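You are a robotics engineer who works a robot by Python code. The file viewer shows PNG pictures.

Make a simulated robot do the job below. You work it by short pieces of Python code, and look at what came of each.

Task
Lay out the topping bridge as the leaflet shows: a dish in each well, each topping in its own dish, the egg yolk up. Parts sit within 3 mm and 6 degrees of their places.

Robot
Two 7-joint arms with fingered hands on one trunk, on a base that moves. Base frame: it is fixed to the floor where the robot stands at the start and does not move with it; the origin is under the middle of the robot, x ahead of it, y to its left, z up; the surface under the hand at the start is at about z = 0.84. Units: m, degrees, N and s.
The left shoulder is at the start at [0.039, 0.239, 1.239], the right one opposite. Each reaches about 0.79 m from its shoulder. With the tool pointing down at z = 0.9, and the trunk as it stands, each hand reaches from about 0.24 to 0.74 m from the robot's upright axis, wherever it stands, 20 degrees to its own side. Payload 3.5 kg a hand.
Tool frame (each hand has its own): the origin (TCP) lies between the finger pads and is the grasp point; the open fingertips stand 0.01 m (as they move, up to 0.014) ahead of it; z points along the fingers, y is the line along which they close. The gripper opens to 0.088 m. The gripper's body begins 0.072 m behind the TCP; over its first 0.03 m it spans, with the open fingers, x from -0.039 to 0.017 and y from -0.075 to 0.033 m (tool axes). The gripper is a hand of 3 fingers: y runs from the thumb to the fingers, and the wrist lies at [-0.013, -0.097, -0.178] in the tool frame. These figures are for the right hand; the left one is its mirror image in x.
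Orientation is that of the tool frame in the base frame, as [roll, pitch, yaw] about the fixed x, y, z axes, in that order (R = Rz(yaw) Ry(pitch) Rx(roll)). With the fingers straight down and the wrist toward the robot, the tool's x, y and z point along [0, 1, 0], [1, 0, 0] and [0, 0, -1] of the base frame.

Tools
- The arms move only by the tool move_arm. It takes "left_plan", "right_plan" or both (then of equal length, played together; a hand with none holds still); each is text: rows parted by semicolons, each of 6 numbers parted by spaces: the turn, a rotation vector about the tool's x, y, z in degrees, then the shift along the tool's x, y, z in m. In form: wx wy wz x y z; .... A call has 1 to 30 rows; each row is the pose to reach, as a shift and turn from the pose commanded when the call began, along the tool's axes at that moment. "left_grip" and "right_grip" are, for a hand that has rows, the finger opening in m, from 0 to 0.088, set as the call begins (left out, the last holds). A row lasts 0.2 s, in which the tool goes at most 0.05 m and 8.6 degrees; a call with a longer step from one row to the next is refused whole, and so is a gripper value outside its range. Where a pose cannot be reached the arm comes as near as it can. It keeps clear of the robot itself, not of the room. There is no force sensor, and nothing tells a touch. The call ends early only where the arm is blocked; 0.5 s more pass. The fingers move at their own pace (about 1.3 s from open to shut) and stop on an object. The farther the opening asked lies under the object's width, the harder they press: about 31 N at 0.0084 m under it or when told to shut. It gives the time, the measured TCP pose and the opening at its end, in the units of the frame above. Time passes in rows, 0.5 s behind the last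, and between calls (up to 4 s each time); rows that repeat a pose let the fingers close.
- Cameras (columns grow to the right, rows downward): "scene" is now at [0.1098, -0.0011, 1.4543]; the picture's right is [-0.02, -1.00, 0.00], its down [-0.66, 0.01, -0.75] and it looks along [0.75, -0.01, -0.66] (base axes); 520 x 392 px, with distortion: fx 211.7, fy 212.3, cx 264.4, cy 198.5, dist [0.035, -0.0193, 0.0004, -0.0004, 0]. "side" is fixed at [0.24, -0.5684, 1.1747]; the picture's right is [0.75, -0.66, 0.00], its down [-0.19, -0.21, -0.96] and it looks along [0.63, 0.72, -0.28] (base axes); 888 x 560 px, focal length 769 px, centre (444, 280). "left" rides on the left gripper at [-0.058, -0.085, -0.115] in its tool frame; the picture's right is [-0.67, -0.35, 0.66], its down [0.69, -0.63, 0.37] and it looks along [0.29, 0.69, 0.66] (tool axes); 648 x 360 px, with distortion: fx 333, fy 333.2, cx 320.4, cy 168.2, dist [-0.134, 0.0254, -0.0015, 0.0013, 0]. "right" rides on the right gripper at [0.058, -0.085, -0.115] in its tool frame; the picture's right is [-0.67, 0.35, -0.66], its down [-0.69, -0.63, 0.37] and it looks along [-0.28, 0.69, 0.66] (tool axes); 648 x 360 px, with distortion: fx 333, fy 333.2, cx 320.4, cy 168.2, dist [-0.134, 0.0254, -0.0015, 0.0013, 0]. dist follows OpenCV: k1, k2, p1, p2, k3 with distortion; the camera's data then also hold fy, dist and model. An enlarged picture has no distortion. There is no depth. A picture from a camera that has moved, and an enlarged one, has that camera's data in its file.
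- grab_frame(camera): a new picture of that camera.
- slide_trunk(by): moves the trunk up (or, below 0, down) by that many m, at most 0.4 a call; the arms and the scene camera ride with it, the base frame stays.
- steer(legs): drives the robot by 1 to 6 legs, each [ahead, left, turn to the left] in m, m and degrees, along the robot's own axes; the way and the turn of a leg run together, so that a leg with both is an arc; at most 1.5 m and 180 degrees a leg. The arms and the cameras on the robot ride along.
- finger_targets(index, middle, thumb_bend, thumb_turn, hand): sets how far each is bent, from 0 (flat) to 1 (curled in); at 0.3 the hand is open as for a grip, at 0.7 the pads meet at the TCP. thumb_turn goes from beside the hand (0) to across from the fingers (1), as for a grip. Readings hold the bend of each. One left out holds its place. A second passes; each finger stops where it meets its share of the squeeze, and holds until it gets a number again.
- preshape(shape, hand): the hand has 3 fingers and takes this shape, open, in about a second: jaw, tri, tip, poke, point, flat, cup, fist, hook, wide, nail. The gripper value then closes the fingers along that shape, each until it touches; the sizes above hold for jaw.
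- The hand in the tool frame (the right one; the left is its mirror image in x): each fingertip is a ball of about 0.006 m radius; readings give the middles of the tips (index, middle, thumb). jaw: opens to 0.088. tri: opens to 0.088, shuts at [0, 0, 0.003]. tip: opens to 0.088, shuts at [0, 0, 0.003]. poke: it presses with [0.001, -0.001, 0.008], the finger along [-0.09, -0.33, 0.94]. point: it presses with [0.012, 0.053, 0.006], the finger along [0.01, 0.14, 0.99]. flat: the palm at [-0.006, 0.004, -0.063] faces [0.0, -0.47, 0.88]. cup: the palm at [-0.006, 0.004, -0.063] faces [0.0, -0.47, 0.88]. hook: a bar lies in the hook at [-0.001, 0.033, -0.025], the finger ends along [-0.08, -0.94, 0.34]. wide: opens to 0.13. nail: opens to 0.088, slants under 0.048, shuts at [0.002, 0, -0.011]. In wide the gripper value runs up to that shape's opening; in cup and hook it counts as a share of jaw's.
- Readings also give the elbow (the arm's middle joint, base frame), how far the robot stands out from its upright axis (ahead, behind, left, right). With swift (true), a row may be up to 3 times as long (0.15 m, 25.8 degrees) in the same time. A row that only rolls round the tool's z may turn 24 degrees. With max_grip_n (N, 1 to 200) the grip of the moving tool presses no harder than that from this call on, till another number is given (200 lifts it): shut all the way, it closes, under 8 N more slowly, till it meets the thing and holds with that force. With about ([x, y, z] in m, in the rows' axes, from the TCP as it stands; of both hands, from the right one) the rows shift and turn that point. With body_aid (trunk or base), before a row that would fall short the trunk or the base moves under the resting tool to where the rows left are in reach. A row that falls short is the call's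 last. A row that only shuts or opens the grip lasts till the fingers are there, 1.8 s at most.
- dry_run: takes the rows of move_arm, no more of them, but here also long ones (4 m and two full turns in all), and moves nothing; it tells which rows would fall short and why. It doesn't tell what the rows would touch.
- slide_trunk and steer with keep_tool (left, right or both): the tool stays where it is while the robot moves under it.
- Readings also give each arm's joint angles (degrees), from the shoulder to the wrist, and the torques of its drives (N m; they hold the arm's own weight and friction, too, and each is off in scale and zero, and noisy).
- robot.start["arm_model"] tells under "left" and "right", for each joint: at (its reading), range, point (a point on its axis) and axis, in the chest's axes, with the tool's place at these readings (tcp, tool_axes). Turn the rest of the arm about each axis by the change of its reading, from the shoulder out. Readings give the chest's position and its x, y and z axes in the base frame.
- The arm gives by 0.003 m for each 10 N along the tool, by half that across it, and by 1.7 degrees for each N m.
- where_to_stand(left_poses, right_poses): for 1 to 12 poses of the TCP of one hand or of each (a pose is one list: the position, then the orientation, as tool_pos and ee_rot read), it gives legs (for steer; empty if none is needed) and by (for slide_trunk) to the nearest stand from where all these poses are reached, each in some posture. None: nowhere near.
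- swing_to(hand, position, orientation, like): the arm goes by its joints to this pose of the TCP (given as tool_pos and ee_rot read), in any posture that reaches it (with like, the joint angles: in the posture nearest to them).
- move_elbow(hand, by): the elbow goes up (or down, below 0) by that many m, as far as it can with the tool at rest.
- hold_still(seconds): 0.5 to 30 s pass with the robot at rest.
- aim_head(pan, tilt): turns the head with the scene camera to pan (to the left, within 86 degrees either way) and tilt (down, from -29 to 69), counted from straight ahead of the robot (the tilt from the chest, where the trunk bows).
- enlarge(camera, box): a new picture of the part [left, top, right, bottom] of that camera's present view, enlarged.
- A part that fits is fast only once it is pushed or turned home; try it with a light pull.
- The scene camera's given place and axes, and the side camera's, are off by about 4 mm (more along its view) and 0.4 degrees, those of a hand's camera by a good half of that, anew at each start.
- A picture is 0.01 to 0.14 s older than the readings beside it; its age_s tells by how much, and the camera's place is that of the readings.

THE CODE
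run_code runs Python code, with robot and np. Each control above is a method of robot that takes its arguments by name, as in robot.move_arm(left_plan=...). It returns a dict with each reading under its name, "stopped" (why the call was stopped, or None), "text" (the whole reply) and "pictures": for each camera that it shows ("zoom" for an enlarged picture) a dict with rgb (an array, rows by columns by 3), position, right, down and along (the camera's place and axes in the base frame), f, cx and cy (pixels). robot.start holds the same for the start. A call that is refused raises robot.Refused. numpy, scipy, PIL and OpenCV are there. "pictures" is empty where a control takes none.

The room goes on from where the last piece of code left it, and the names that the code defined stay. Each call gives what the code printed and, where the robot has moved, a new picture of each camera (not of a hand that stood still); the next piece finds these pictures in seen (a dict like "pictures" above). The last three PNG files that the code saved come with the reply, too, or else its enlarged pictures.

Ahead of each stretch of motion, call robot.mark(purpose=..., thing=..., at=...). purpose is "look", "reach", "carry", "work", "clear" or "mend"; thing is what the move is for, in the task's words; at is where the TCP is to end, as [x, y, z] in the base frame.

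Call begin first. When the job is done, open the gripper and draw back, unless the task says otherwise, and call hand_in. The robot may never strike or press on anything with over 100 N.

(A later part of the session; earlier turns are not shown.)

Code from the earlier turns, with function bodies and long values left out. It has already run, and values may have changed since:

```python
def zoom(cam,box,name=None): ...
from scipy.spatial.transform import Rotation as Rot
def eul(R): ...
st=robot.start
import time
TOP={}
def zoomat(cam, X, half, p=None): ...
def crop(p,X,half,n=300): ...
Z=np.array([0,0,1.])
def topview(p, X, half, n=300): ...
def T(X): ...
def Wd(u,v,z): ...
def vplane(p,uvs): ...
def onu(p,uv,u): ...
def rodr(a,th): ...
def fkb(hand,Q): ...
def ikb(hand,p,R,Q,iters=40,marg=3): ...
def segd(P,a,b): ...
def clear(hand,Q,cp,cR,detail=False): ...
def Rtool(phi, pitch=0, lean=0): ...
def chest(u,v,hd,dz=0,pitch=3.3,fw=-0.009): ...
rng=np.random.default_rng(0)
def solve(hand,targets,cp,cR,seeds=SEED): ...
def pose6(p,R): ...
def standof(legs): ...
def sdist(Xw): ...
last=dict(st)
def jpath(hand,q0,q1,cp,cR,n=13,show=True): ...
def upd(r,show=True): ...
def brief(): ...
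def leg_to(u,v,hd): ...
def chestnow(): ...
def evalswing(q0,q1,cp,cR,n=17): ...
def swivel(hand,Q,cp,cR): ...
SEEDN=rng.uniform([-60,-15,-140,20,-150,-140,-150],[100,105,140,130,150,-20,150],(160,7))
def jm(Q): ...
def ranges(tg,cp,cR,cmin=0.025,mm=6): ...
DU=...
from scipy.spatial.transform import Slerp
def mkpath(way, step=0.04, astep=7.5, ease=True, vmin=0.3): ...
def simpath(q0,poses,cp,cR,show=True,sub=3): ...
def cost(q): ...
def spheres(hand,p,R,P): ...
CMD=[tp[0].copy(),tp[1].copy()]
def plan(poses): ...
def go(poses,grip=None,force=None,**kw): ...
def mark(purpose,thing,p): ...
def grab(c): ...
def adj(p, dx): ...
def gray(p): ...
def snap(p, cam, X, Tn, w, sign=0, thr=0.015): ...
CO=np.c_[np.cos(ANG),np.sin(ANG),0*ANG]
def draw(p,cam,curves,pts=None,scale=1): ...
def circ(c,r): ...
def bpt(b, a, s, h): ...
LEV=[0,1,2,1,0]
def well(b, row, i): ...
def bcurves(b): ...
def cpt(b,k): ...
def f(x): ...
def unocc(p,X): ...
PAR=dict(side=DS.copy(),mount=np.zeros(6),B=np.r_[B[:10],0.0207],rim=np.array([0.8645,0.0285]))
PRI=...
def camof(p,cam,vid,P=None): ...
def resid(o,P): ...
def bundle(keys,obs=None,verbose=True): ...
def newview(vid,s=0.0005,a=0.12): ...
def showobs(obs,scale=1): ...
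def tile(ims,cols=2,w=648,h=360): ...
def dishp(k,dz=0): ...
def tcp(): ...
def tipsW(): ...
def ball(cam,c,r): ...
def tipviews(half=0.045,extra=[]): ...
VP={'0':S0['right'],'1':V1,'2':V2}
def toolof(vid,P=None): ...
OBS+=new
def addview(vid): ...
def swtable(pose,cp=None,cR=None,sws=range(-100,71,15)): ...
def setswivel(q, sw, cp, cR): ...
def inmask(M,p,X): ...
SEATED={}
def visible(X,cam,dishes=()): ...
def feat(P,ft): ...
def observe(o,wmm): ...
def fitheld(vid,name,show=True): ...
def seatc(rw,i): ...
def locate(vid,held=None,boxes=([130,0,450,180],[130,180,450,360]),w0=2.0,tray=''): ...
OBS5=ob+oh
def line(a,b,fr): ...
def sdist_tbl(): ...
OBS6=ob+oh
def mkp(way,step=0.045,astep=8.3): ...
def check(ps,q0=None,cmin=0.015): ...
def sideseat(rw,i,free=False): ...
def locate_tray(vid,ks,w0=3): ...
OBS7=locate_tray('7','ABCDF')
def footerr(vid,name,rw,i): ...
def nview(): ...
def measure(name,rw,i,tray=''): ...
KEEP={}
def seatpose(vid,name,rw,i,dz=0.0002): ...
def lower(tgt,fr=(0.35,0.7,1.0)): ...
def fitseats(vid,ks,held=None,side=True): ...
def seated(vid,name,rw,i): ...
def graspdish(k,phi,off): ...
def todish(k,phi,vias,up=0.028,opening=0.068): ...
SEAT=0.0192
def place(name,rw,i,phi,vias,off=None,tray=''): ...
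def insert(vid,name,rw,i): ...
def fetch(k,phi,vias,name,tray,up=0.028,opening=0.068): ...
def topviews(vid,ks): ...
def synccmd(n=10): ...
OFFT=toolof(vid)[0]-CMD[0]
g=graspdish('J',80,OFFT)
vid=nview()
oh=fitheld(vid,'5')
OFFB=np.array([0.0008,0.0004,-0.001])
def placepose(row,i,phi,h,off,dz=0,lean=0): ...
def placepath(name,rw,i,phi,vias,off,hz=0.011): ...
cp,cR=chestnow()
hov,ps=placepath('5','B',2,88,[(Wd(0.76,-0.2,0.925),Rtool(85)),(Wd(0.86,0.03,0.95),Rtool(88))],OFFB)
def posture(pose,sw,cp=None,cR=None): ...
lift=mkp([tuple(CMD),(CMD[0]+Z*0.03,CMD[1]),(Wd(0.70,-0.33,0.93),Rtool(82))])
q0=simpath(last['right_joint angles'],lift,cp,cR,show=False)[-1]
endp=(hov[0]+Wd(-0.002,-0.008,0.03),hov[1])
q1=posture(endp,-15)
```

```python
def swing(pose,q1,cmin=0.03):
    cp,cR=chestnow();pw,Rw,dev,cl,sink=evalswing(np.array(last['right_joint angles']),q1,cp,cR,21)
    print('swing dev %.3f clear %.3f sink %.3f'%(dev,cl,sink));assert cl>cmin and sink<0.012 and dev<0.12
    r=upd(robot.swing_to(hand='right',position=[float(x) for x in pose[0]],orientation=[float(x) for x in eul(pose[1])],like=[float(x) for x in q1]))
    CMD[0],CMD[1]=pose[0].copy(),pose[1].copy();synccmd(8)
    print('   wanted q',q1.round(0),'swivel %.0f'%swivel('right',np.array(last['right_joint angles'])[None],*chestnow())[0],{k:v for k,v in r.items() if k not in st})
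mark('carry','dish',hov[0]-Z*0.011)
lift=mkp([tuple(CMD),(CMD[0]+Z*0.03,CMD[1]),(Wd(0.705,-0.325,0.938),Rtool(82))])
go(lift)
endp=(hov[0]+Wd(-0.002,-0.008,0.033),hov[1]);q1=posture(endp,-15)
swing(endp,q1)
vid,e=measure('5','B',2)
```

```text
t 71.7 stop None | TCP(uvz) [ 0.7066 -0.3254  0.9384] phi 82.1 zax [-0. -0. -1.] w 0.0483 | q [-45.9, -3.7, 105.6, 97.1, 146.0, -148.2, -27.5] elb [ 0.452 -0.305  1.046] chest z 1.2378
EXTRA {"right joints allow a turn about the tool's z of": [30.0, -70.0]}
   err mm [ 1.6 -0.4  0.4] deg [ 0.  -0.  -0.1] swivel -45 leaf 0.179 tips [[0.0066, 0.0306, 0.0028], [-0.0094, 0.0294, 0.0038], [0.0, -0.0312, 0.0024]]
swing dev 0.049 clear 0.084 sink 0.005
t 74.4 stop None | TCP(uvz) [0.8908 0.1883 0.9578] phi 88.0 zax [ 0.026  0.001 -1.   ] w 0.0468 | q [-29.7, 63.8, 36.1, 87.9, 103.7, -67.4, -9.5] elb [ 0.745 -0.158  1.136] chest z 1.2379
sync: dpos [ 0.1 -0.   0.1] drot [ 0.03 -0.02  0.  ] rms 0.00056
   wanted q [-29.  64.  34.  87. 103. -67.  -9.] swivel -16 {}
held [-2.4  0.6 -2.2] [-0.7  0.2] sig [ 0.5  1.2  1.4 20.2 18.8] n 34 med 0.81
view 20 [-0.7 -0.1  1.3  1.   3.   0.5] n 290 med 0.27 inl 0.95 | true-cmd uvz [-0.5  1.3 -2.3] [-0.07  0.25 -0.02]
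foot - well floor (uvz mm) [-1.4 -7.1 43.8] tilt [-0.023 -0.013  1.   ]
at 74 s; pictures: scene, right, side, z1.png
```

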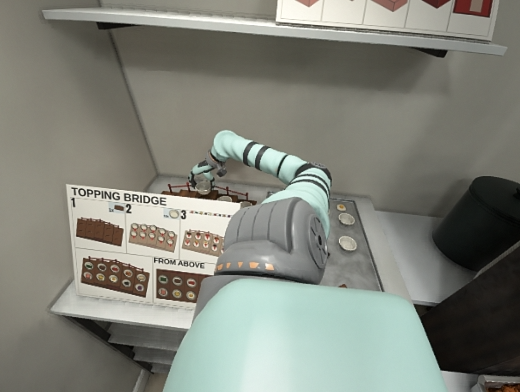

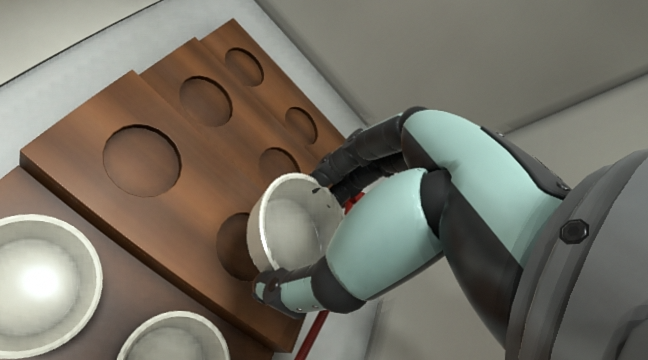

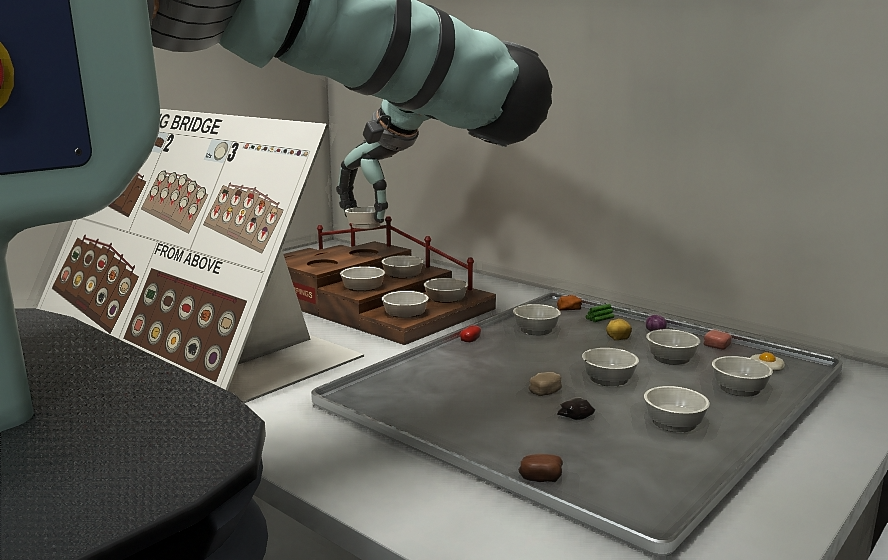

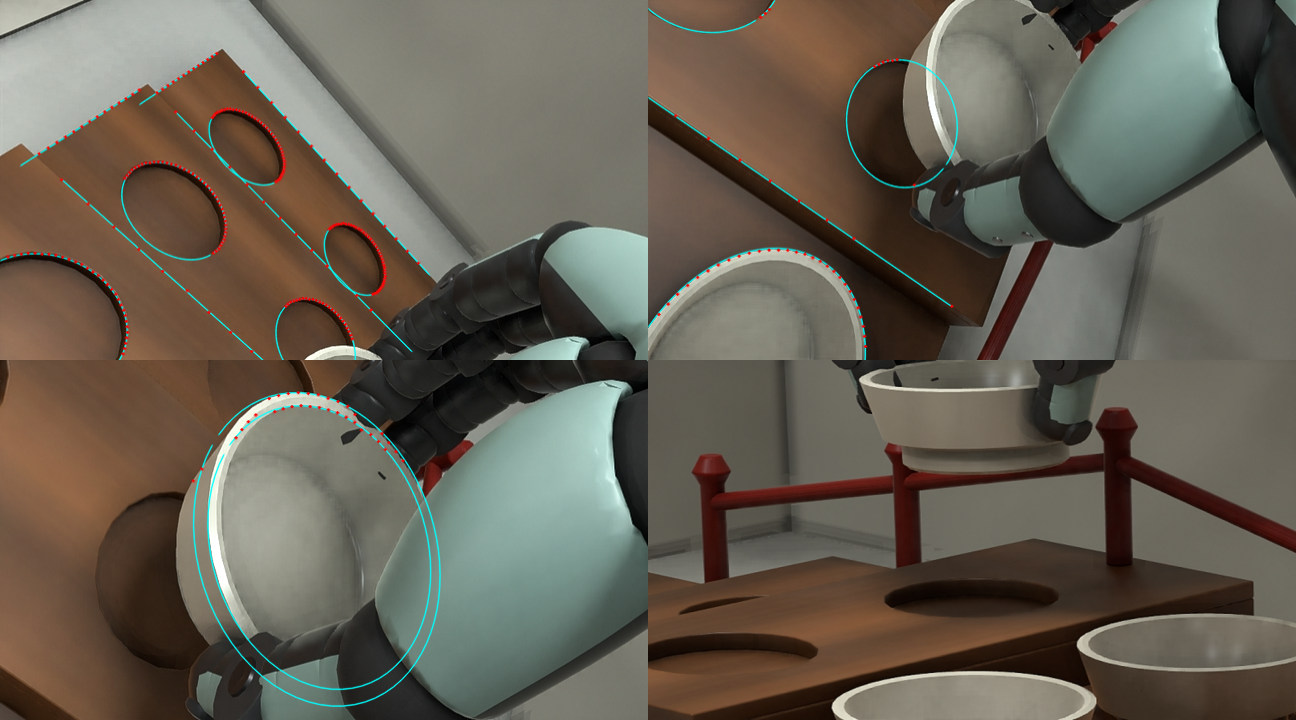

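```python
def fitheld(vid,name,show=True):
    k='h'+name;h0=PAR.get(k,np.array([-0.001,0.0005,-0.002,0,0])).copy()
    PRI[k]=(np.array([-0.001,0.0005,-0.002,0,np.radians(2)]),np.array([.004,.002,.002,np.radians(2.5),np.radians(5)]))
    p,R=toolof(vid);pz=zoomat('right',p,0.032,VP[vid]);best=None
    for dx,ty in((0,0),(-.001,3),(-.002,6),(.001,-3),(-.003,2),(-.003,9)):
        PAR[k]=h0+np.array([dx,0,0,0,np.radians(ty)]);oo=[dict(p=pz,cam='right',vid=vid,ft=(kk,vid,name)) for kk in('held','heldin')]
        for w,n in((2.2,1),(1.0,2),(0.5,2)):
            for o in oo[:n]:observe(o,w)
            sg=bundle([k],oo[:n],verbose=False)
        r=np.concatenate([resid(o,PAR) for o in oo]);s=(abs(r)<1).sum()
        if best is None or s>best[0]: best=(s,PAR[k].copy(),oo,r)
        if s>=62:break
    PAR[k]=h=best[1];r=best[3]
    print('held',(h[:3]*1000).round(1),np.degrees(h[3:]).round(1),'good',best[0],'of',len(r),'med',np.median(abs(r)).round(2))
    HQ[0]=best[0];return best[2]
HQ=[0]
oh=fitheld(vid,'5');e=footerr(vid,'5','B',2)
# refine bridge and mount with all bridge views
allo=OBS+OBS7+[o for o in OBS5+OBS6 if o['ft'][0] in('well','edge')]+[o for v_ in KEEP for o in KEEP[v_] if o['ft'][0] in('well','edge')]
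t0=time.time()
keys=['side','mount','B','rim','v0','v1','v2','v5','v6','v7']+['v'+v_ for v_ in('9','12','15','20')]+['d'+k for k in DU]
allo=[o for o in allo if o['cam']=='side' or 'v'+o['vid'] in keys]
sg=bundle(keys,allo)
for k in keys[:4]+['v20']: print(k,(PAR[k]*1000).round(1),(sg[k]*1000).round(1))
print(time.time()-t0)
oh=fitheld(vid,'5');e=footerr(vid,'5','B',2);tile(showobs(oh)).save('z1.png')
```

```text
held [-3.5  1.6 -2.6] [2.5 2.4] good 62 of 66 med 0.25
foot - well floor (uvz mm) [-1.3 -7.4 44.2] tilt [0.018 0.042 0.999]
n 4002 median 0.23 inl 0.99
side [ 0.8  1.2  0.7 -1.2 -0.  -2.3] [1.2 0.5 1.8 0.3 1.3 0.5]
mount [ 2.4 -0.4 -3.2  1.8  1.2  0.7] [0.2 0.2 0.5 1.2 0.9 1. ]
B [767.  108.3 144.8 838.2  77.9 179.8  21.8  18.   42.9 120.9  21.1] [ 0.4  0.4  1.4 35.4  0.2  0.4 35.4  0.1  0.1  0.2  0. ]
rim [867.5  29. ] [0.5 0.1]
v20 [-0.5 -0.  -0.   0.5  1.2 -0.2] [0.5 0.5 0.5 1.2 1.3 1.3]
46.51193618774414
held [-3.4  1.4 -2.7] [2.5 2.5] good 62 of 65 med 0.26
foot - well floor (uvz mm) [-1.2 -7.4 44.2] tilt [0.02  0.044 0.999]
at 74 s; pictures: z1.png
```

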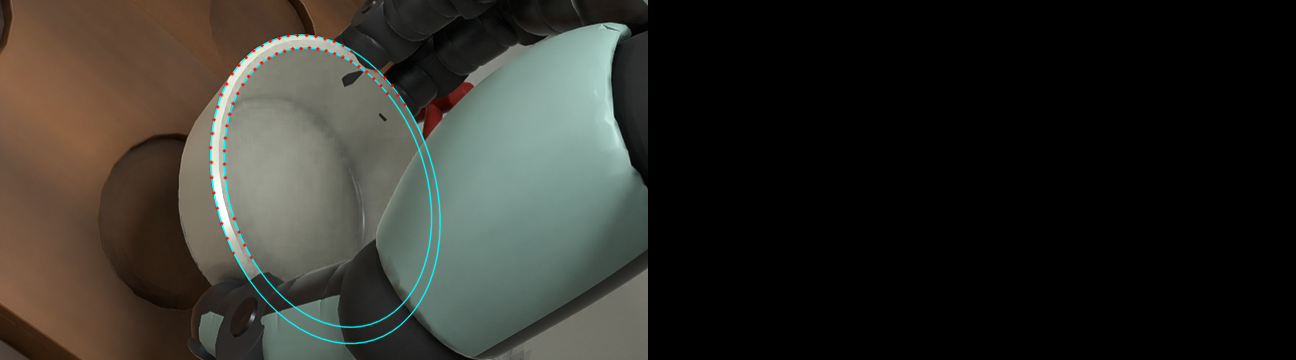

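```python
def locate(vid,held=None,boxes=([130,0,450,180],[130,180,450,360],[0,90,250,330]),w0=2.0,tray=''):
    p,R=toolof(vid);occ=[seatc(*k) for k in SEATED]+([p+R@PAR['h'+held][:3]] if held else [])+[dishp(k) for k in tray]
    oo=[]
    for bx in boxes:
        pz=zoom('right',list(bx))
        for rw in'FB':
            for i in range(5):
                if (rw,i) not in SEATED: oo.append(dict(p=pz,cam='right',vid=vid,ft=('well',rw,i),occ=occ))
                elif SEATED[rw,i]: oo.append(dict(p=pz,cam='right',vid=vid,ft=('seat',rw,i),occ=occ))
        for k in range(5):
            for e in('front','back')+(('right',) if k<=2 else ())+(('left',) if k>=2 else ()): oo.append(dict(p=pz,cam='right',vid=vid,ft=('edge',k,e),occ=occ))
        for k in tray: oo.append(dict(p=pz,cam='right',vid=vid,ft=('dish',k),occ=occ))
    for n,w in enumerate((w0,1.0,0.5)):
        for o in oo:observe(o,w)
        use=[o for o in oo if o['ok'].sum()>2];ks=sorted({'s'+o['ft'][1]+str(o['ft'][2]) for o in use if o['ft'][0]=='seat'})
        if n==0:
            for k in ks: PRI[k]=(PAR[k].copy(),np.full(2,SSIG.get(k,.001)))
        sg=bundle(['v'+vid]+ks,use,verbose=False)
    for k in ks:
        if sum(o['ok'].sum() for o in use if o['ft'][0]=='seat' and k=='s'+o['ft'][1]+str(o['ft'][2]))>40: SSIG[k]=0.0004
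    r=np.concatenate([resid(o,PAR) for o in use]);p,R=toolof(vid)
    print('view',vid,(PAR['v'+vid]*1000).round(1),'n',len(r),'med',np.median(abs(r)).round(2),'inl',(abs(r)<2).mean().round(2),'| true-cmd uvz',(T(p-CMD[0])*1000).round(1),Rot.from_matrix(CMD[1].T@R).as_rotvec(degrees=True).round(2),{k:(T(np.r_[PAR[k],0]-well(PAR['B'],k[1],int(k[2])))[:2]*1000).round(1).tolist() for k in ks})
    LQ[0]=(abs(r)<1).sum();return use
SSIG={};LQ=[0]
def lowhover(vid,name,rw,i,hz=0.0085):
    tgt=seatpose(vid,name,rw,i,hz);mark('carry','dish',tgt[0]-Z*hz)
    mid=(np.r_[tgt[0][:2],tgt[0][2]+0.4*(CMD[0][2]-tgt[0][2])],tgt[1])
    go(mkpath([tuple(CMD),mid,tgt],step=0.025));return measure(name,rw,i)
def insert(vid,name,rw,i):
    tgt=seatpose(vid,name,rw,i,0.0005)
    if np.degrees(Rot.from_matrix(CMD[1].T@tgt[1]).magnitude())<1.5:
        e=footerr(vid,name,rw,i);tgt=(CMD[0]-e+Z*0.0005,CMD[1].copy())
    mark('carry','dish',tgt[0])
    go(lower(tgt,(0.2,0.65,1.0)));return measure(name,rw,i)
def good(e,z0,z1): return HQ[0]>45 and LQ[0]>60 and np.linalg.norm(e[:2])<0.003 and z0<e[2]<z1
vid,e=lowhover(vid,'5','B',2)
if good(e,0.005,0.013): vid,e=insert(vid,'5','B',2)
```

```text
t 75.4 stop None | TCP(uvz) [0.8926 0.1939 0.9212] phi 88.1 zax [ 0.052  0.047 -0.998] w 0.0465 | q [-26.0, 58.8, 32.8, 85.9, 98.8, -62.5, -15.2] elb [ 0.735 -0.152  1.112] chest z 1.2379
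EXTRA {"right joints allow a turn about the tool's z of": [190.0, -220.0]}
   err mm [ 0.5 -0.6 -0.5] deg [-0.27 -0.13 -0.11] swivel -19 leaf 0.089 tips [[0.0052, 0.0289, 0.0037], [-0.0088, 0.0301, 0.0035], [-0.0007, -0.0321, 0.0025]]
held [-3.8  1.5 -2.8] [2.3 1.7] good 64 of 67 med 0.18
view 21 [ 0.1 -0.9 -0.2  2.   0.  -1.5] n 475 med 0.21 inl 0.99 | true-cmd uvz [-0.8 -0.2 -1.5] [-0.08 -0.04 -0.1 ] {'sB3': [-0.5, 0.0], 'sF3': [0.8, -1.3]}
foot - well floor (uvz mm) [ 0.9 -0.3  8.7] tilt [-0.019 -0.005  1.   ]
foot - well floor (uvz mm) [ 0.9 -0.3  8.7] tilt [-0.019 -0.005  1.   ]
t 76.4 stop None | TCP(uvz) [0.893  0.194  0.9136] phi 88.0 zax [ 0.052  0.047 -0.998] w 0.0455 | q [-25.3, 58.1, 32.0, 85.4, 98.0, -61.8, -15.8] elb [ 0.737 -0.15   1.106] chest z 1.2379
EXTRA {"right joints allow a turn about the tool's z of": [190.0, -220.0]}
   err mm [ 1.9 -0.8  0.1] deg [-0.26 -0.13 -0.01] swivel -19 leaf 0.087 tips [[0.005, 0.0288, 0.003], [-0.0088, 0.0301, 0.0035], [-0.0003, -0.0301, 0.0017]]
held [-5.5  2.  -3.6] [3.5 6.4] good 64 of 67 med 0.26
view 22 [-1.7 -0.7  0.   0.7 -1.  -1. ] n 462 med 0.21 inl 0.99 | true-cmd uvz [-0.8  0.4 -1. ] [-0.1  -0.04 -0.06] {'sB3': [-0.4, -0.0], 'sF3': [0.8, -1.3]}
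foot - well floor (uvz mm) [-0.3  0.5  1.9] tilt [0.062 0.014 0.998]
at 76 s; pictures: scene, right, side, z1.png
```

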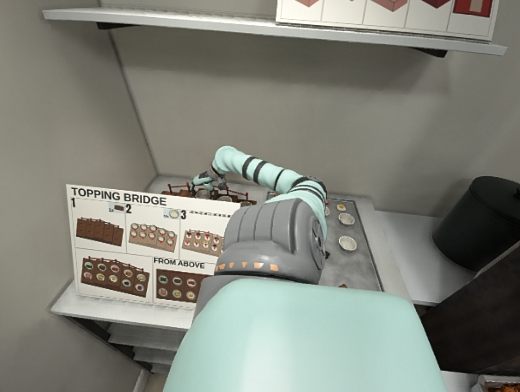

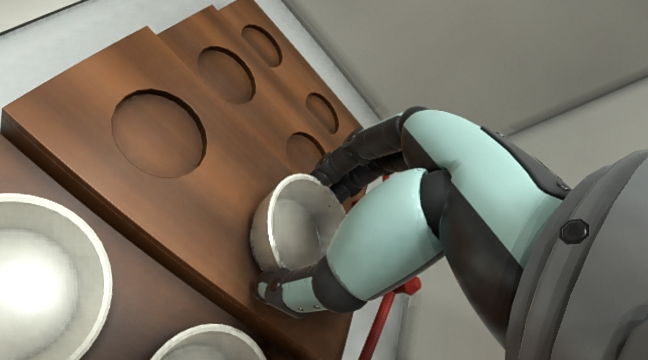

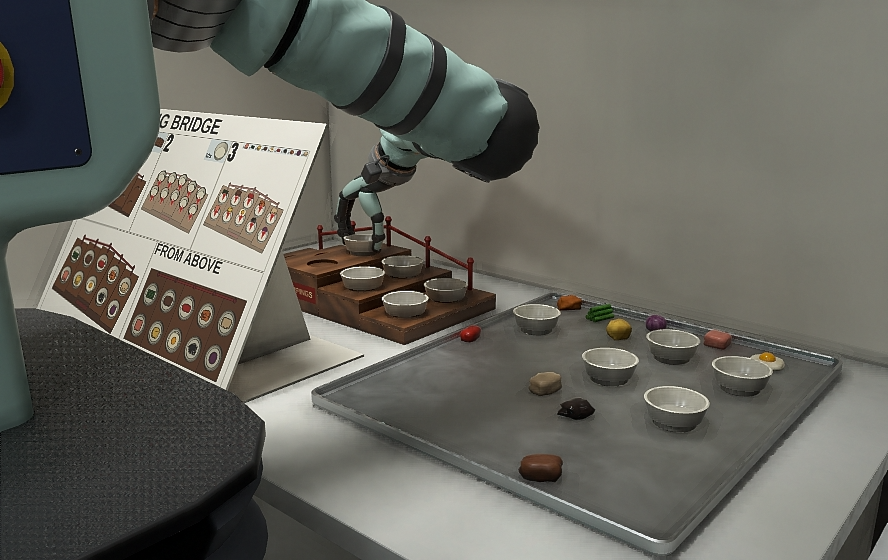

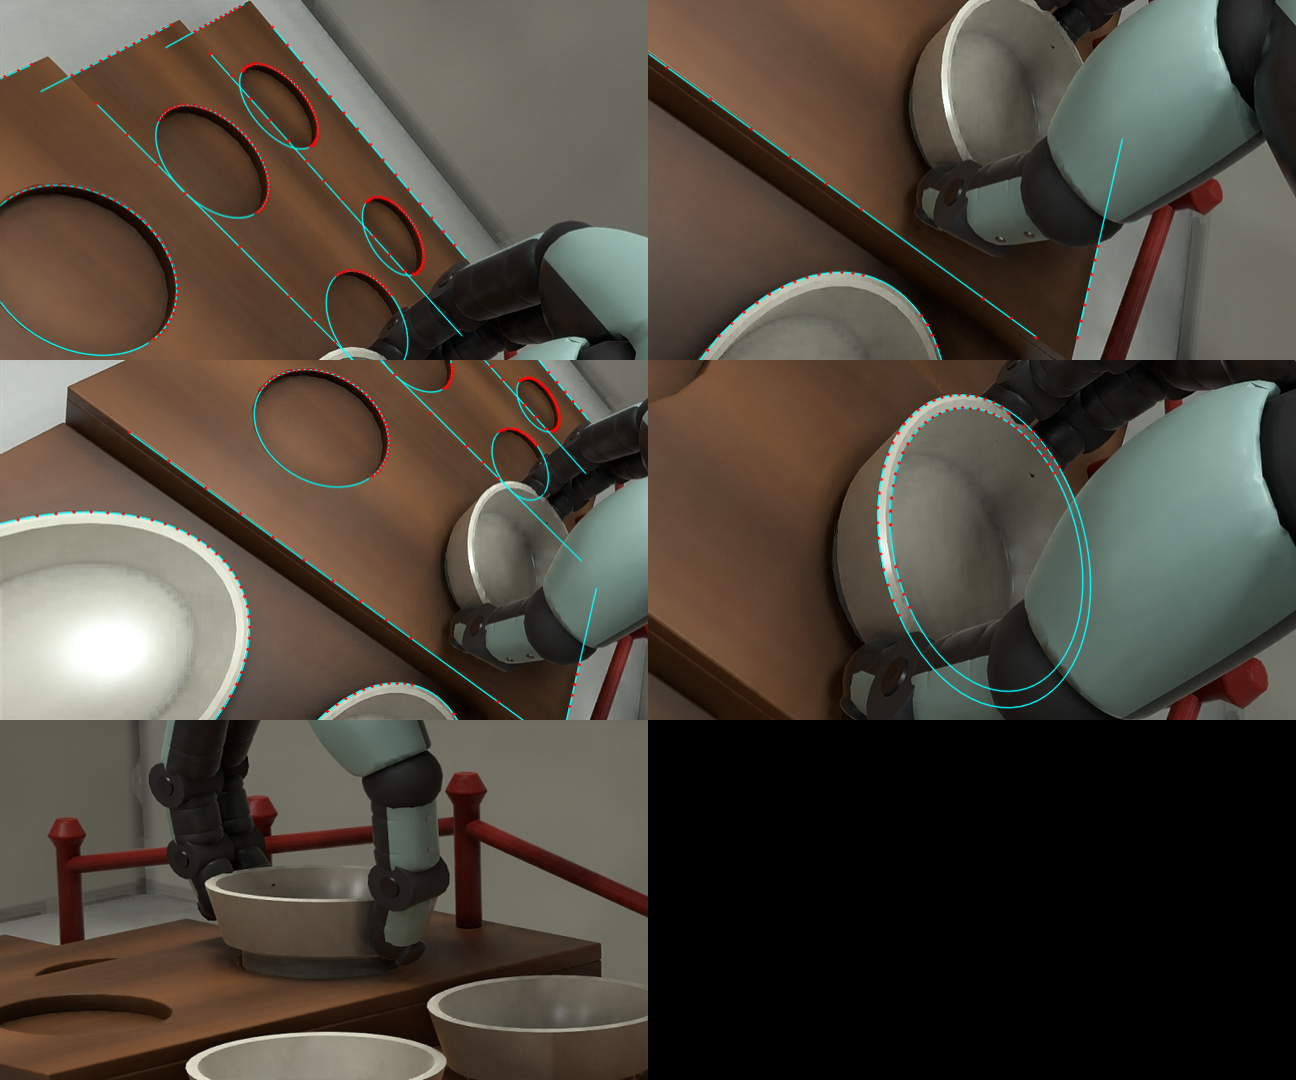

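```python
BIASX=-0.0006
def mend(vid,name,rw,i,extra=np.zeros(3)):
    tgt=seatpose(vid,name,rw,i,0.0004);tgt=(tgt[0]+CMD[1][:,0]*BIASX+extra,tgt[1]);print(T(tgt[0]-CMD[0])*1000)
    mark('mend','dish on the edge of its well',tgt[0])
    sl=Slerp([0,1],Rot.from_matrix([CMD[1],tgt[1]]))
    go([(CMD[0]+(tgt[0]-CMD[0])*np.array([.6,.6,0])+Z*0.0015,sl(.6).as_matrix()),(np.r_[tgt[0][:2],CMD[0][2]+0.001],tgt[1]),tgt])
    return measure(name,rw,i)
vid,e=mend(vid,'5','B',2,Wd(0,0.0004,0))
```

```text
[-0.28786842 -0.42668969 -1.73032525]
t 77.2 stop None | TCP(uvz) [0.8913 0.1943 0.9114] phi 88.3 zax [ 0.112  0.057 -0.992] w 0.0455 | q [-26.4, 56.7, 32.1, 88.2, 92.9, -58.9, -15.5] elb [ 0.733 -0.159  1.099] chest z 1.2379
EXTRA {"right joints allow a turn about the tool's z of": [190.0, -220.0]}
   err mm [ 0.5 -0.  -0.3] deg [-0.05  0.02 -0.07] swivel -19 leaf 0.092 tips [[0.005, 0.0288, 0.003], [-0.0096, 0.0287, 0.0033], [-0.0003, -0.0301, 0.0017]]
held [-4.8  1.7 -3.7] [3.2 4.6] good 64 of 68 med 0.27
view 23 [ 0.5 -0.8 -0.4 -0.3 -1.4 -0.6] n 443 med 0.22 inl 1.0 | true-cmd uvz [-1.4  0.5 -1.6] [-0.03  0.13 -0.08] {'sB3': [-0.5, 0.0], 'sF3': [0.8, -1.3]}
foot - well floor (uvz mm) [-0.   0.3 -0.1] tilt [-0.028 -0.004  1.   ]
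at 77 s; pictures: scene, right, side, z1.png
```

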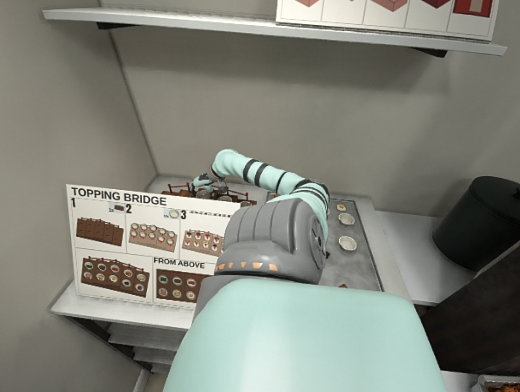

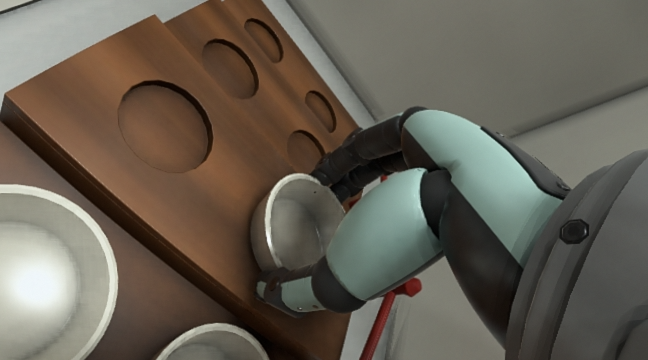

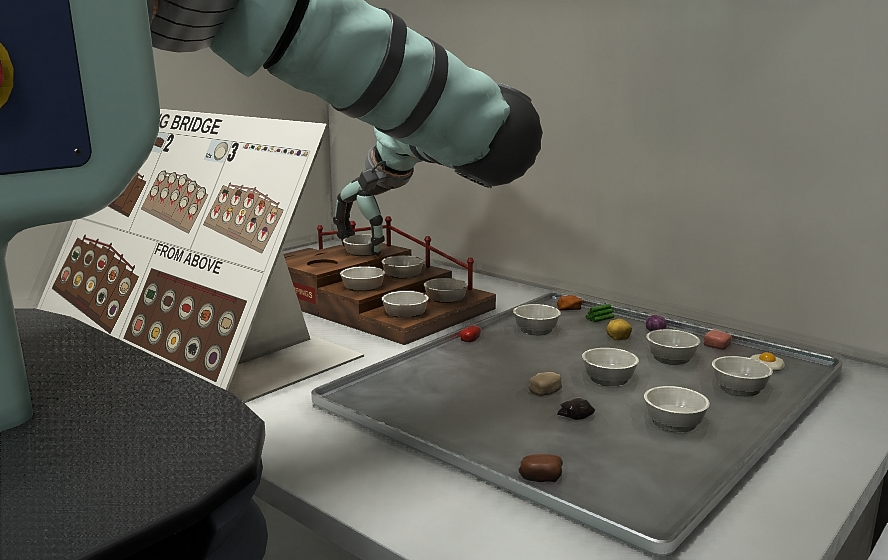

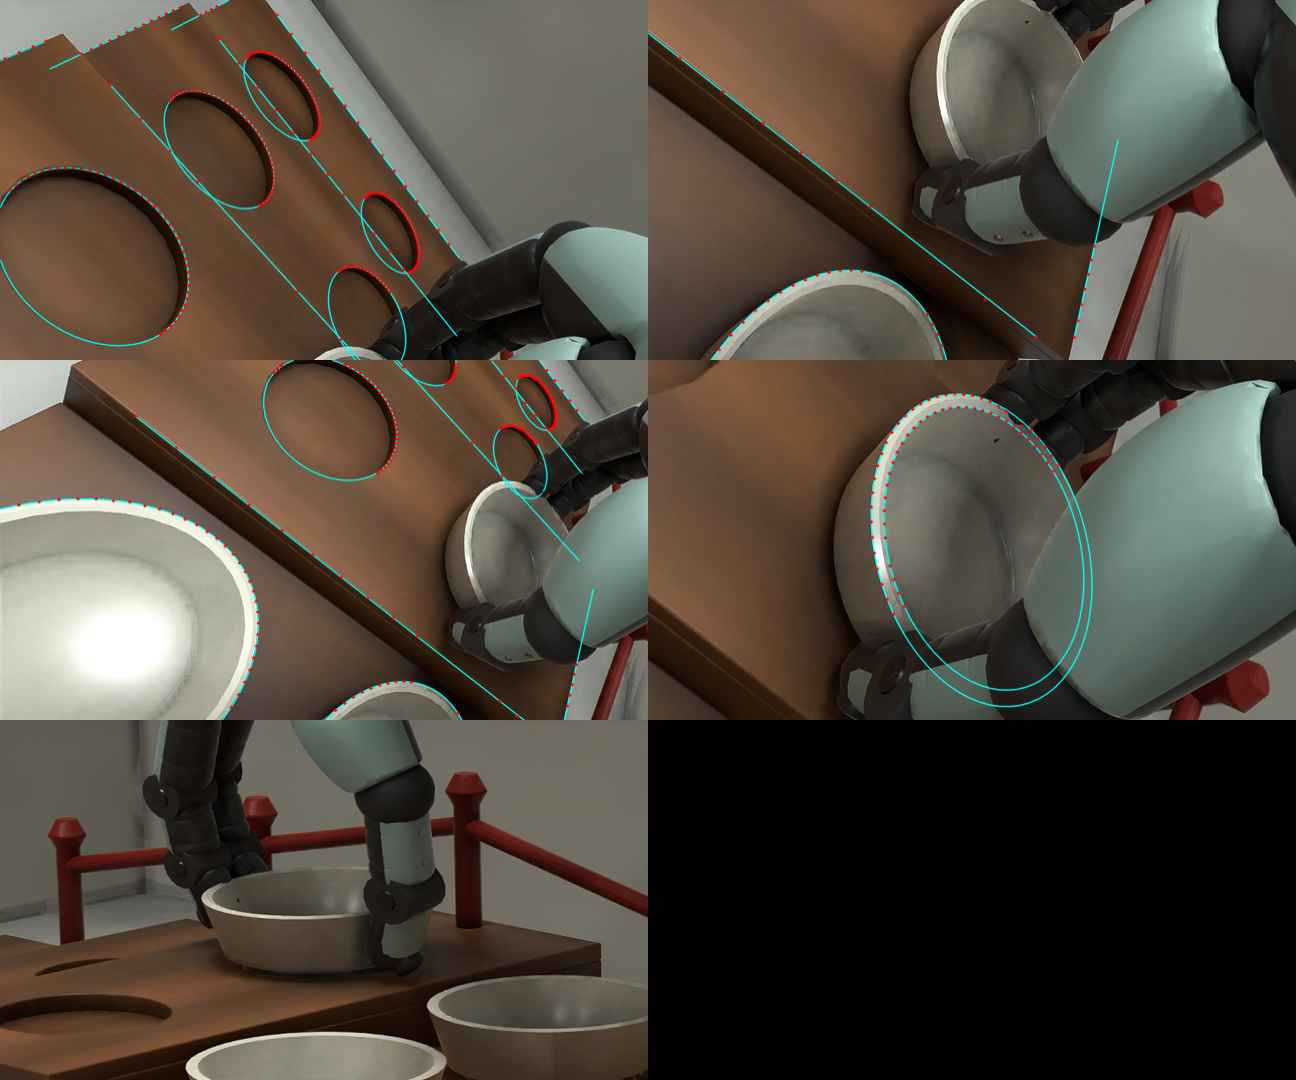

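```python
seated(vid,'5','B',2)
OFFT=np.array([-0.0005,-0.0005,-0.001])
def fetch(k,phi,vias,name,tray,up=0.028,opening=0.068,force=5):
    g,ps=todish(k,phi,vias,up)
    assert check(ps)
    mark('clear','dish',CMD[0]+Z*up);go(ps[:1],grip=opening)
    mark('reach','dish',g[0]);go(ps[1:])
    go([g],grip=0.0,force=force);print(last['right_bend'])
    vid=nview();oh=fitheld(vid,name)
    try: locate_tray(vid,tray)
    except Exception as ex: print('no tray view')
    topviews(vid,TOP)
    tile(showobs(oh)+[zoom('side',[320,225,480,325])['rgb']]).save('z1.png');return vid
vid=fetch('I',70,[(Wd(0.87,0.10,0.95),Rtool(85)),(Wd(0.81,-0.24,0.925),Rtool(73))],'6','FGH')
```

```text
18 rows; pred q [-60.   7.  73.  78. 127. -93. -60.] sw -16 jm 2 {'table': 0.022} every row is in reach
t 78.6 stop None | TCP(uvz) [0.8914 0.1939 0.9114] phi 88.3 zax [ 0.112  0.057 -0.992] w 0.0675 | q [-26.4, 56.7, 32.1, 88.3, 93.0, -59.0, -15.5] elb [ 0.733 -0.159  1.099] chest z 1.2379
EXTRA {"right joints allow a turn about the tool's z of": [190.0, -220.0]}
   err mm [ 0.5 -0.4 -0.3] deg [-0.05  0.02 -0.07] swivel -19 leaf 0.092 tips [[0.0054, 0.0405, 0.0032], [-0.0091, 0.0389, 0.0031], [0.0003, -0.0413, 0.0019]]
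t 83.0 stop None | TCP(uvz) [ 0.7872 -0.3305  0.8679] phi 70.2 zax [ 0.001 -0.002 -1.   ] w 0.0676 | q [-52.3, 5.7, 84.7, 77.5, 123.0, -104.3, -54.7] elb [ 0.498 -0.33   1.07 ] chest z 1.2374
EXTRA {"right joints allow a turn about the tool's z of": [40.0, -170.0]}
   err mm [-0.9  1.6  0.4] deg [ 0.1 -0.1 -0.2] swivel -29 leaf 0.180 tips [[0.0054, 0.0405, 0.0032], [-0.0089, 0.0403, 0.0037], [0.0003, -0.0413, 0.0019]]
t 84.5 stop None | TCP(uvz) [ 0.7873 -0.3304  0.8679] phi 70.2 zax [ 0.001 -0.002 -1.   ] w 0.0499 | q [-52.3, 5.7, 84.7, 77.5, 122.9, -104.3, -54.7] elb [ 0.498 -0.33   1.07 ] chest z 1.2374
EXTRA {"right joints allow a turn about the tool's z of": [40.0, -170.0]}
   err mm [-0.7  1.7  0.4] deg [ 0.1 -0.1 -0.2] swivel -29 leaf 0.180 tips [[0.005, 0.03, 0.0029], [-0.0099, 0.03, 0.0033], [-0.0006, -0.0338, 0.0026]]
[0.48, 0.48, 0.46, 0.99]
held [-1.9  0.  -1.5] [0.3 0.1] good 65 of 69 med 0.24
view 24 ['H'] [-0.5 -0.2 -0.4 -0.2 -0.1 -0.2] n 47 med 0.2 inl 1.0 | true-cmd uvz [-0.8  0.9 -1.2] [-0.07 -0.05 -0.25]
topping view orange
topping view beige
topping view black
at 85 s; pictures: scene, right, side, z1.png
```

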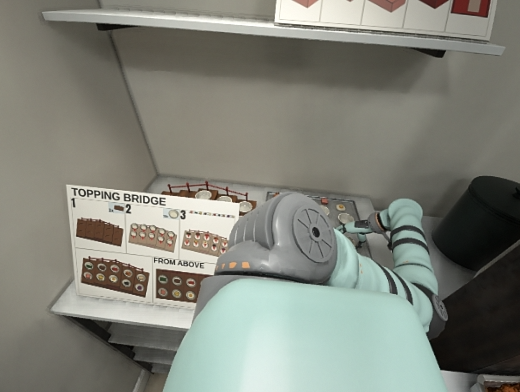

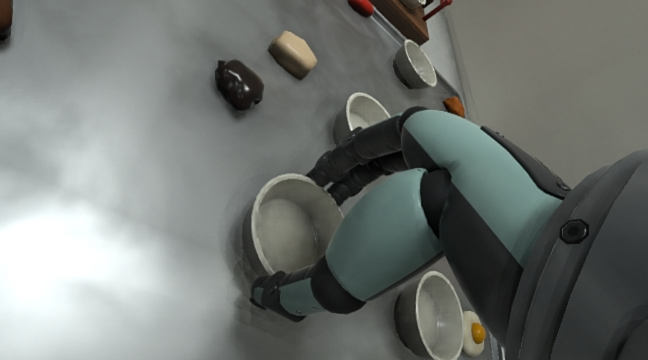

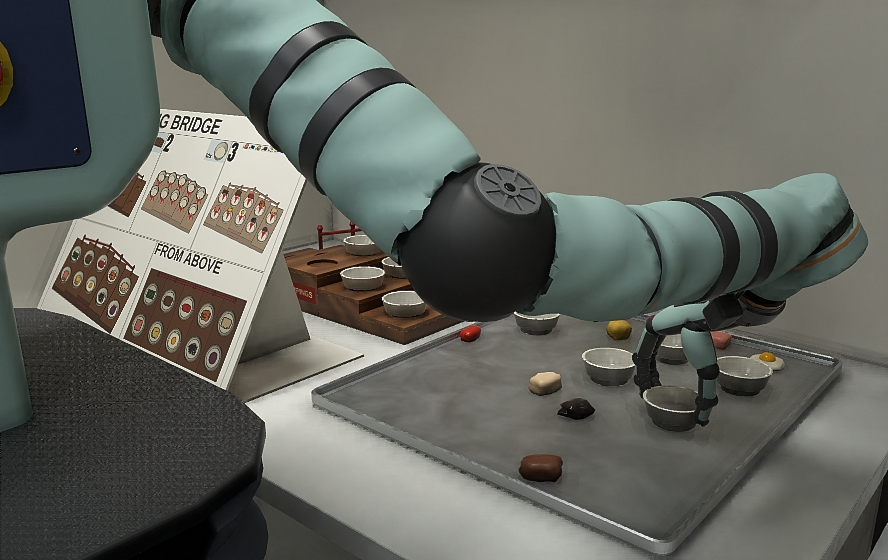

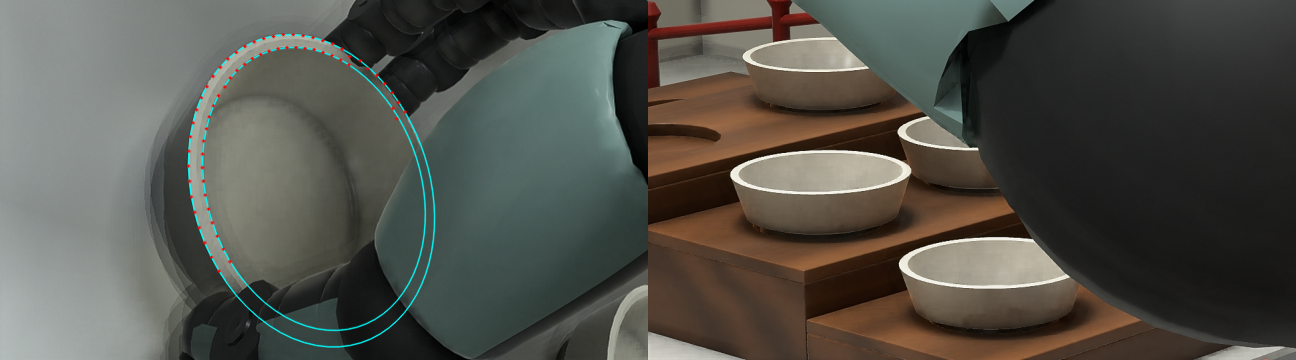

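```python
OFFB=np.array([-0.0006,0.0004,-0.0015])
def insert(vid,name,rw,i):
    tgt=seatpose(vid,name,rw,i,0.0003)
    if np.degrees(Rot.from_matrix(CMD[1].T@tgt[1]).magnitude())<1.5:
        e=footerr(vid,name,rw,i);tgt=(CMD[0]-e+Z*0.0003,CMD[1].copy())
    tgt=(tgt[0]+CMD[1][:,0]*BIASX,tgt[1])
    mark('carry','dish',tgt[0])
    go(lower(tgt,(0.2,0.65,1.0)));return measure(name,rw,i)
def lowhover(vid,name,rw,i,hz=0.0085):
    tgt=seatpose(vid,name,rw,i,hz);tgt=(tgt[0]+CMD[1][:,0]*BIASX,tgt[1]);mark('carry','dish',tgt[0]-Z*hz)
    mid=(np.r_[tgt[0][:2],tgt[0][2]+0.4*(CMD[0][2]-tgt[0][2])],tgt[1])
    go(mkpath([tuple(CMD),mid,tgt],step=0.025));return measure(name,rw,i)
def planswing(name,rw,i,phi,sw,liftto,hz):
    cp,cR=chestnow()
    hov=placepose(rw,i,phi,PAR['h'+name]+np.array([-0.0008,0.0008,-0.0008,0,0]),OFFB,hz,-1.7)
    lift=mkp([tuple(CMD),(CMD[0]+Z*0.03,CMD[1]),liftto])
    q0=simpath(last['right_joint angles'],lift,cp,cR,show=False)[-1];q1=posture(hov,sw)
    pw,Rw,D=jpath('right',q0,q1,cp,cR,n=15);print(q0.round(0),q1.round(0))
    return lift,hov,q1
lift,hov,q1=planswing('6','F',2,95,-15,(Wd(0.795,-0.29,0.94),Rtool(74)),0.036)
mark('carry','dish',hov[0]-Z*0.036)
go(lift);swing(hov,q1)
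vid,e=measure('6','F',2)
if good(e,0.025,0.05): vid,e=lowhover(vid,'6','F',2)
if good(e,0.005,0.013): vid,e=insert(vid,'6','F',2)
```

```text
[ 0.795 -0.29   0.94 ] elb [ 0.5  -0.35  1.1 ] zaxis [ 0. -0. -1.] table 0.095 leaf 0.181
[ 0.813 -0.252  0.932] elb [ 0.52 -0.34  1.09] zaxis [-0.03  0.01 -1.  ] table 0.086 leaf 0.181
[ 0.827 -0.213  0.925] elb [ 0.54 -0.34  1.09] zaxis [-0.05  0.01 -1.  ] table 0.08 leaf 0.18
[ 0.839 -0.173  0.92 ] elb [ 0.56 -0.33  1.09] zaxis [-0.07  0.02 -1.  ] table 0.075 leaf 0.18
[ 0.847 -0.134  0.917] elb [ 0.58 -0.32  1.08] zaxis [-0.08  0.01 -1.  ] table 0.072 leaf 0.179
[ 0.853 -0.095  0.915] elb [ 0.6  -0.31  1.08] zaxis [-0.09  0.01 -1.  ] table 0.07 leaf 0.175
[ 0.856 -0.057  0.915] elb [ 0.62 -0.29  1.08] zaxis [-0.09  0.01 -1.  ] table 0.07 leaf 0.169
[ 0.857 -0.02   0.917] elb [ 0.64 -0.28  1.09] zaxis [-0.09  0.   -1.  ] table 0.071 leaf 0.148
[0.856 0.016 0.919] elb [ 0.66 -0.27  1.09] zaxis [-0.08 -0.   -1.  ] table 0.074 leaf 0.127
[0.852 0.051 0.923] elb [ 0.67 -0.25  1.09] zaxis [-0.07 -0.01 -1.  ] table 0.077 leaf 0.11
[0.847 0.083 0.927] elb [ 0.69 -0.24  1.1 ] zaxis [-0.05 -0.01 -1.  ] table 0.082 leaf 0.098
[0.841 0.114 0.932] elb [ 0.7  -0.22  1.1 ] zaxis [-0.04 -0.01 -1.  ] table 0.087 leaf 0.09
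[0.833 0.143 0.938] elb [ 0.72 -0.21  1.11] zaxis [-0.02 -0.01 -1.  ] leaf 0.08 leaf 0.08
[0.824 0.169 0.944] elb [ 0.73 -0.19  1.12] zaxis [ 0.01 -0.   -1.  ] leaf 0.07 leaf 0.07
[0.815 0.194 0.95 ] elb [ 0.74 -0.17  1.13] zaxis [ 0.03  0.   -1.  ] leaf 0.059 leaf 0.059
[ -59.    7.   82.   92.  129. -106.  -42.] [-32.  61.  33. 102.  98. -66.  -4.]
t 85.8 stop None | TCP(uvz) [ 0.7945 -0.2905  0.9396] phi 73.8 zax [ 0.002  0.001 -1.   ] w 0.0497 | q [-55.9, 6.6, 85.9, 92.0, 128.9, -109.7, -39.8] elb [ 0.497 -0.339  1.095] chest z 1.2382
EXTRA {"right joints allow a turn about the tool's z of": [50.0, -190.0]}
   err mm [-0.5 -0.5 -0.4] deg [-0.1 -0.1  0.2] swivel -30 leaf 0.181 tips [[0.005, 0.03, 0.0029], [-0.0099, 0.03, 0.0033], [-0.0006, -0.0338, 0.0026]]
swing dev 0.061 clear 0.059 sink 0.018
Traceback (most recent call last):
  File "code79", line 23, in <module>
    go(lift);swing(hov,q1)
             ~~~~~^^^^^^^^
  File "code74", line 4, in swing
    print('swing dev %.3f clear %.3f sink %.3f'%(dev,cl,sink));assert cl>cmin and sink<0.012 and dev<0.12
                                                                      ^^^^^^^^^^^^^^^^^^^^^^^^^^^^^^^^^^^
AssertionError
at 86 s; pictures: scene, right, side
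```

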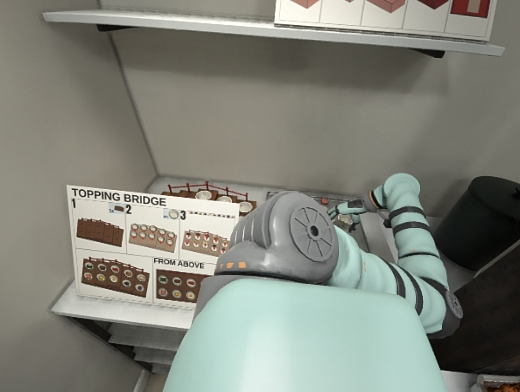

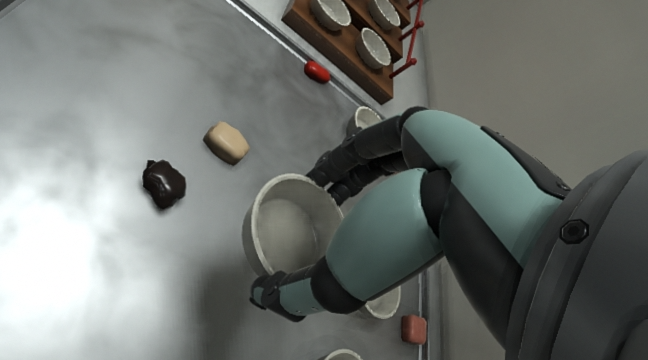

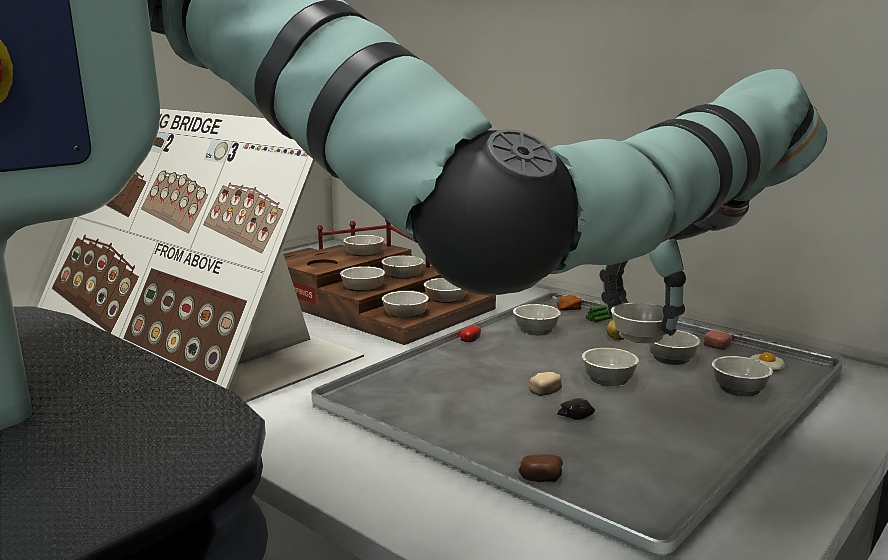

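```python
ONTRAY=set('DFGH')
def heightat(P,grow=0.006):
    b=PAR['B'];u=np.array([np.cos(b[2]),np.sin(b[2]),0]);v=np.cross(Z,u);Q=P-np.array([b[0],b[1],0])
    a,s=Q@u,Q@v;h=np.full(a.shape,0.843);X=T(P)
    for k in range(5):
        top=b[3]+b[6]+LEV[k]*b[7];m=(s>k*b[4]-grow)&(s<(k+1)*b[4]+grow)
        h=np.where(m&(a>-grow)&(a<b[5]+grow),np.maximum(h,top),h)
        h=np.where(m&(abs(a-0.172)<0.005+grow),np.maximum(h,top+0.046),h)
    for c in [seatc(*k) for k in SEATED]+[dishp(k) for k in ONTRAY]: h=np.where(np.linalg.norm(P[...,:2]-c[:2],axis=-1)<0.029+grow,np.maximum(h,c[2]+0.003),h)
    for k in LOOSE: h=np.where(np.linalg.norm(P[...,:2]-TOP[k][:2],axis=-1)<0.02+grow,np.maximum(h,0.866),h)
    return h
LOOSE=set(TOP)
DISHPTS=np.r_[np.c_[0.024*CO[::6,:2],np.full(12,0.022)],np.c_[0.03*CO[::6,:2],np.full(12,0.0)],[[0,.04,.011],[0,-.04,.011]]]
def swinggap(q0,q1,pose,pts,p0=None):
    cp,cR=chestnow();pw,Rw,D=jpath('right',q0,q1,cp,cR,n=41,show=False)
    f=np.linspace(0,1,41)[:,None];pw=pw+(1-f)*((CMD[0] if p0 is None else p0)-pw[0])*0.5
    P=pw[:,None,:]+np.einsum('nij,kj->nki',Rw,pts);gap=(P[...,2]-heightat(P)).min(1);i=gap.argmin()
    return gap[i],T(pw[i]).round(3),min(D[k].min() for k in('leaf','back','left','shelf')),segd(pw,pw[0],pw[-1]).max()
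def swing(pose,q1,pts=DISHPTS,cmin=0.028,gmin=0.015):
    gap,at,cl,dev=swinggap(np.array(last['right_joint angles']),q1,pose,pts)
    print('swing gap %.3f at'%gap,at,'clear %.3f dev %.3f'%(cl,dev));assert cl>cmin and gap>gmin and dev<0.14
    r=upd(robot.swing_to(hand='right',position=[float(x) for x in pose[0]],orientation=[float(x) for x in eul(pose[1])],like=[float(x) for x in q1]))
    CMD[0],CMD[1]=pose[0].copy(),pose[1].copy()
    print('   wanted q',q1.round(0),'swivel %.0f'%swivel('right',np.array(last['right_joint angles'])[None],*chestnow())[0],{k:v for k,v in r.items() if k not in st})
vid=nview();fitheld(vid,'6');topviews(vid,TOP)
for hz in(0.04,0.05):
  for sw in(-15,-30):
    hov=placepose('F',2,95,PAR['h6'],OFFB,hz,-np.degrees(PAR['h6'][4]));q1=posture(hov,sw)
    print(hz,sw,swinggap(np.array(last['right_joint angles']),q1,hov,DISHPTS))
```

```text
held [-1.8 -0.1 -1.6] [0.3 0.1] good 70 of 73 med 0.21
topping view pink
topping view red
topping view beige
topping view black
0.04 -15 (np.float64(0.011563562580501174), array([0.852, 0.081, 0.935]), np.float64(0.05987295320103332), np.float64(0.06088203609098115))
0.04 -30 (np.float64(-0.0021498741625787243), array([0.842, 0.073, 0.92 ]), np.float64(0.05987295320097874), np.float64(0.05901419120074248))
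0.05 -15 (np.float64(0.019757011725453966), array([0.853, 0.081, 0.943]), np.float64(0.05686880633962901), np.float64(0.06210714037343483))
0.05 -30 (np.float64(0.006459314907927616), array([0.844, 0.074, 0.929]), np.float64(0.0568688063395045), np.float64(0.05972508375986213))
at 86 s; pictures: 512_zoom.png, 513_zoom.png, 514_zoom.png
```

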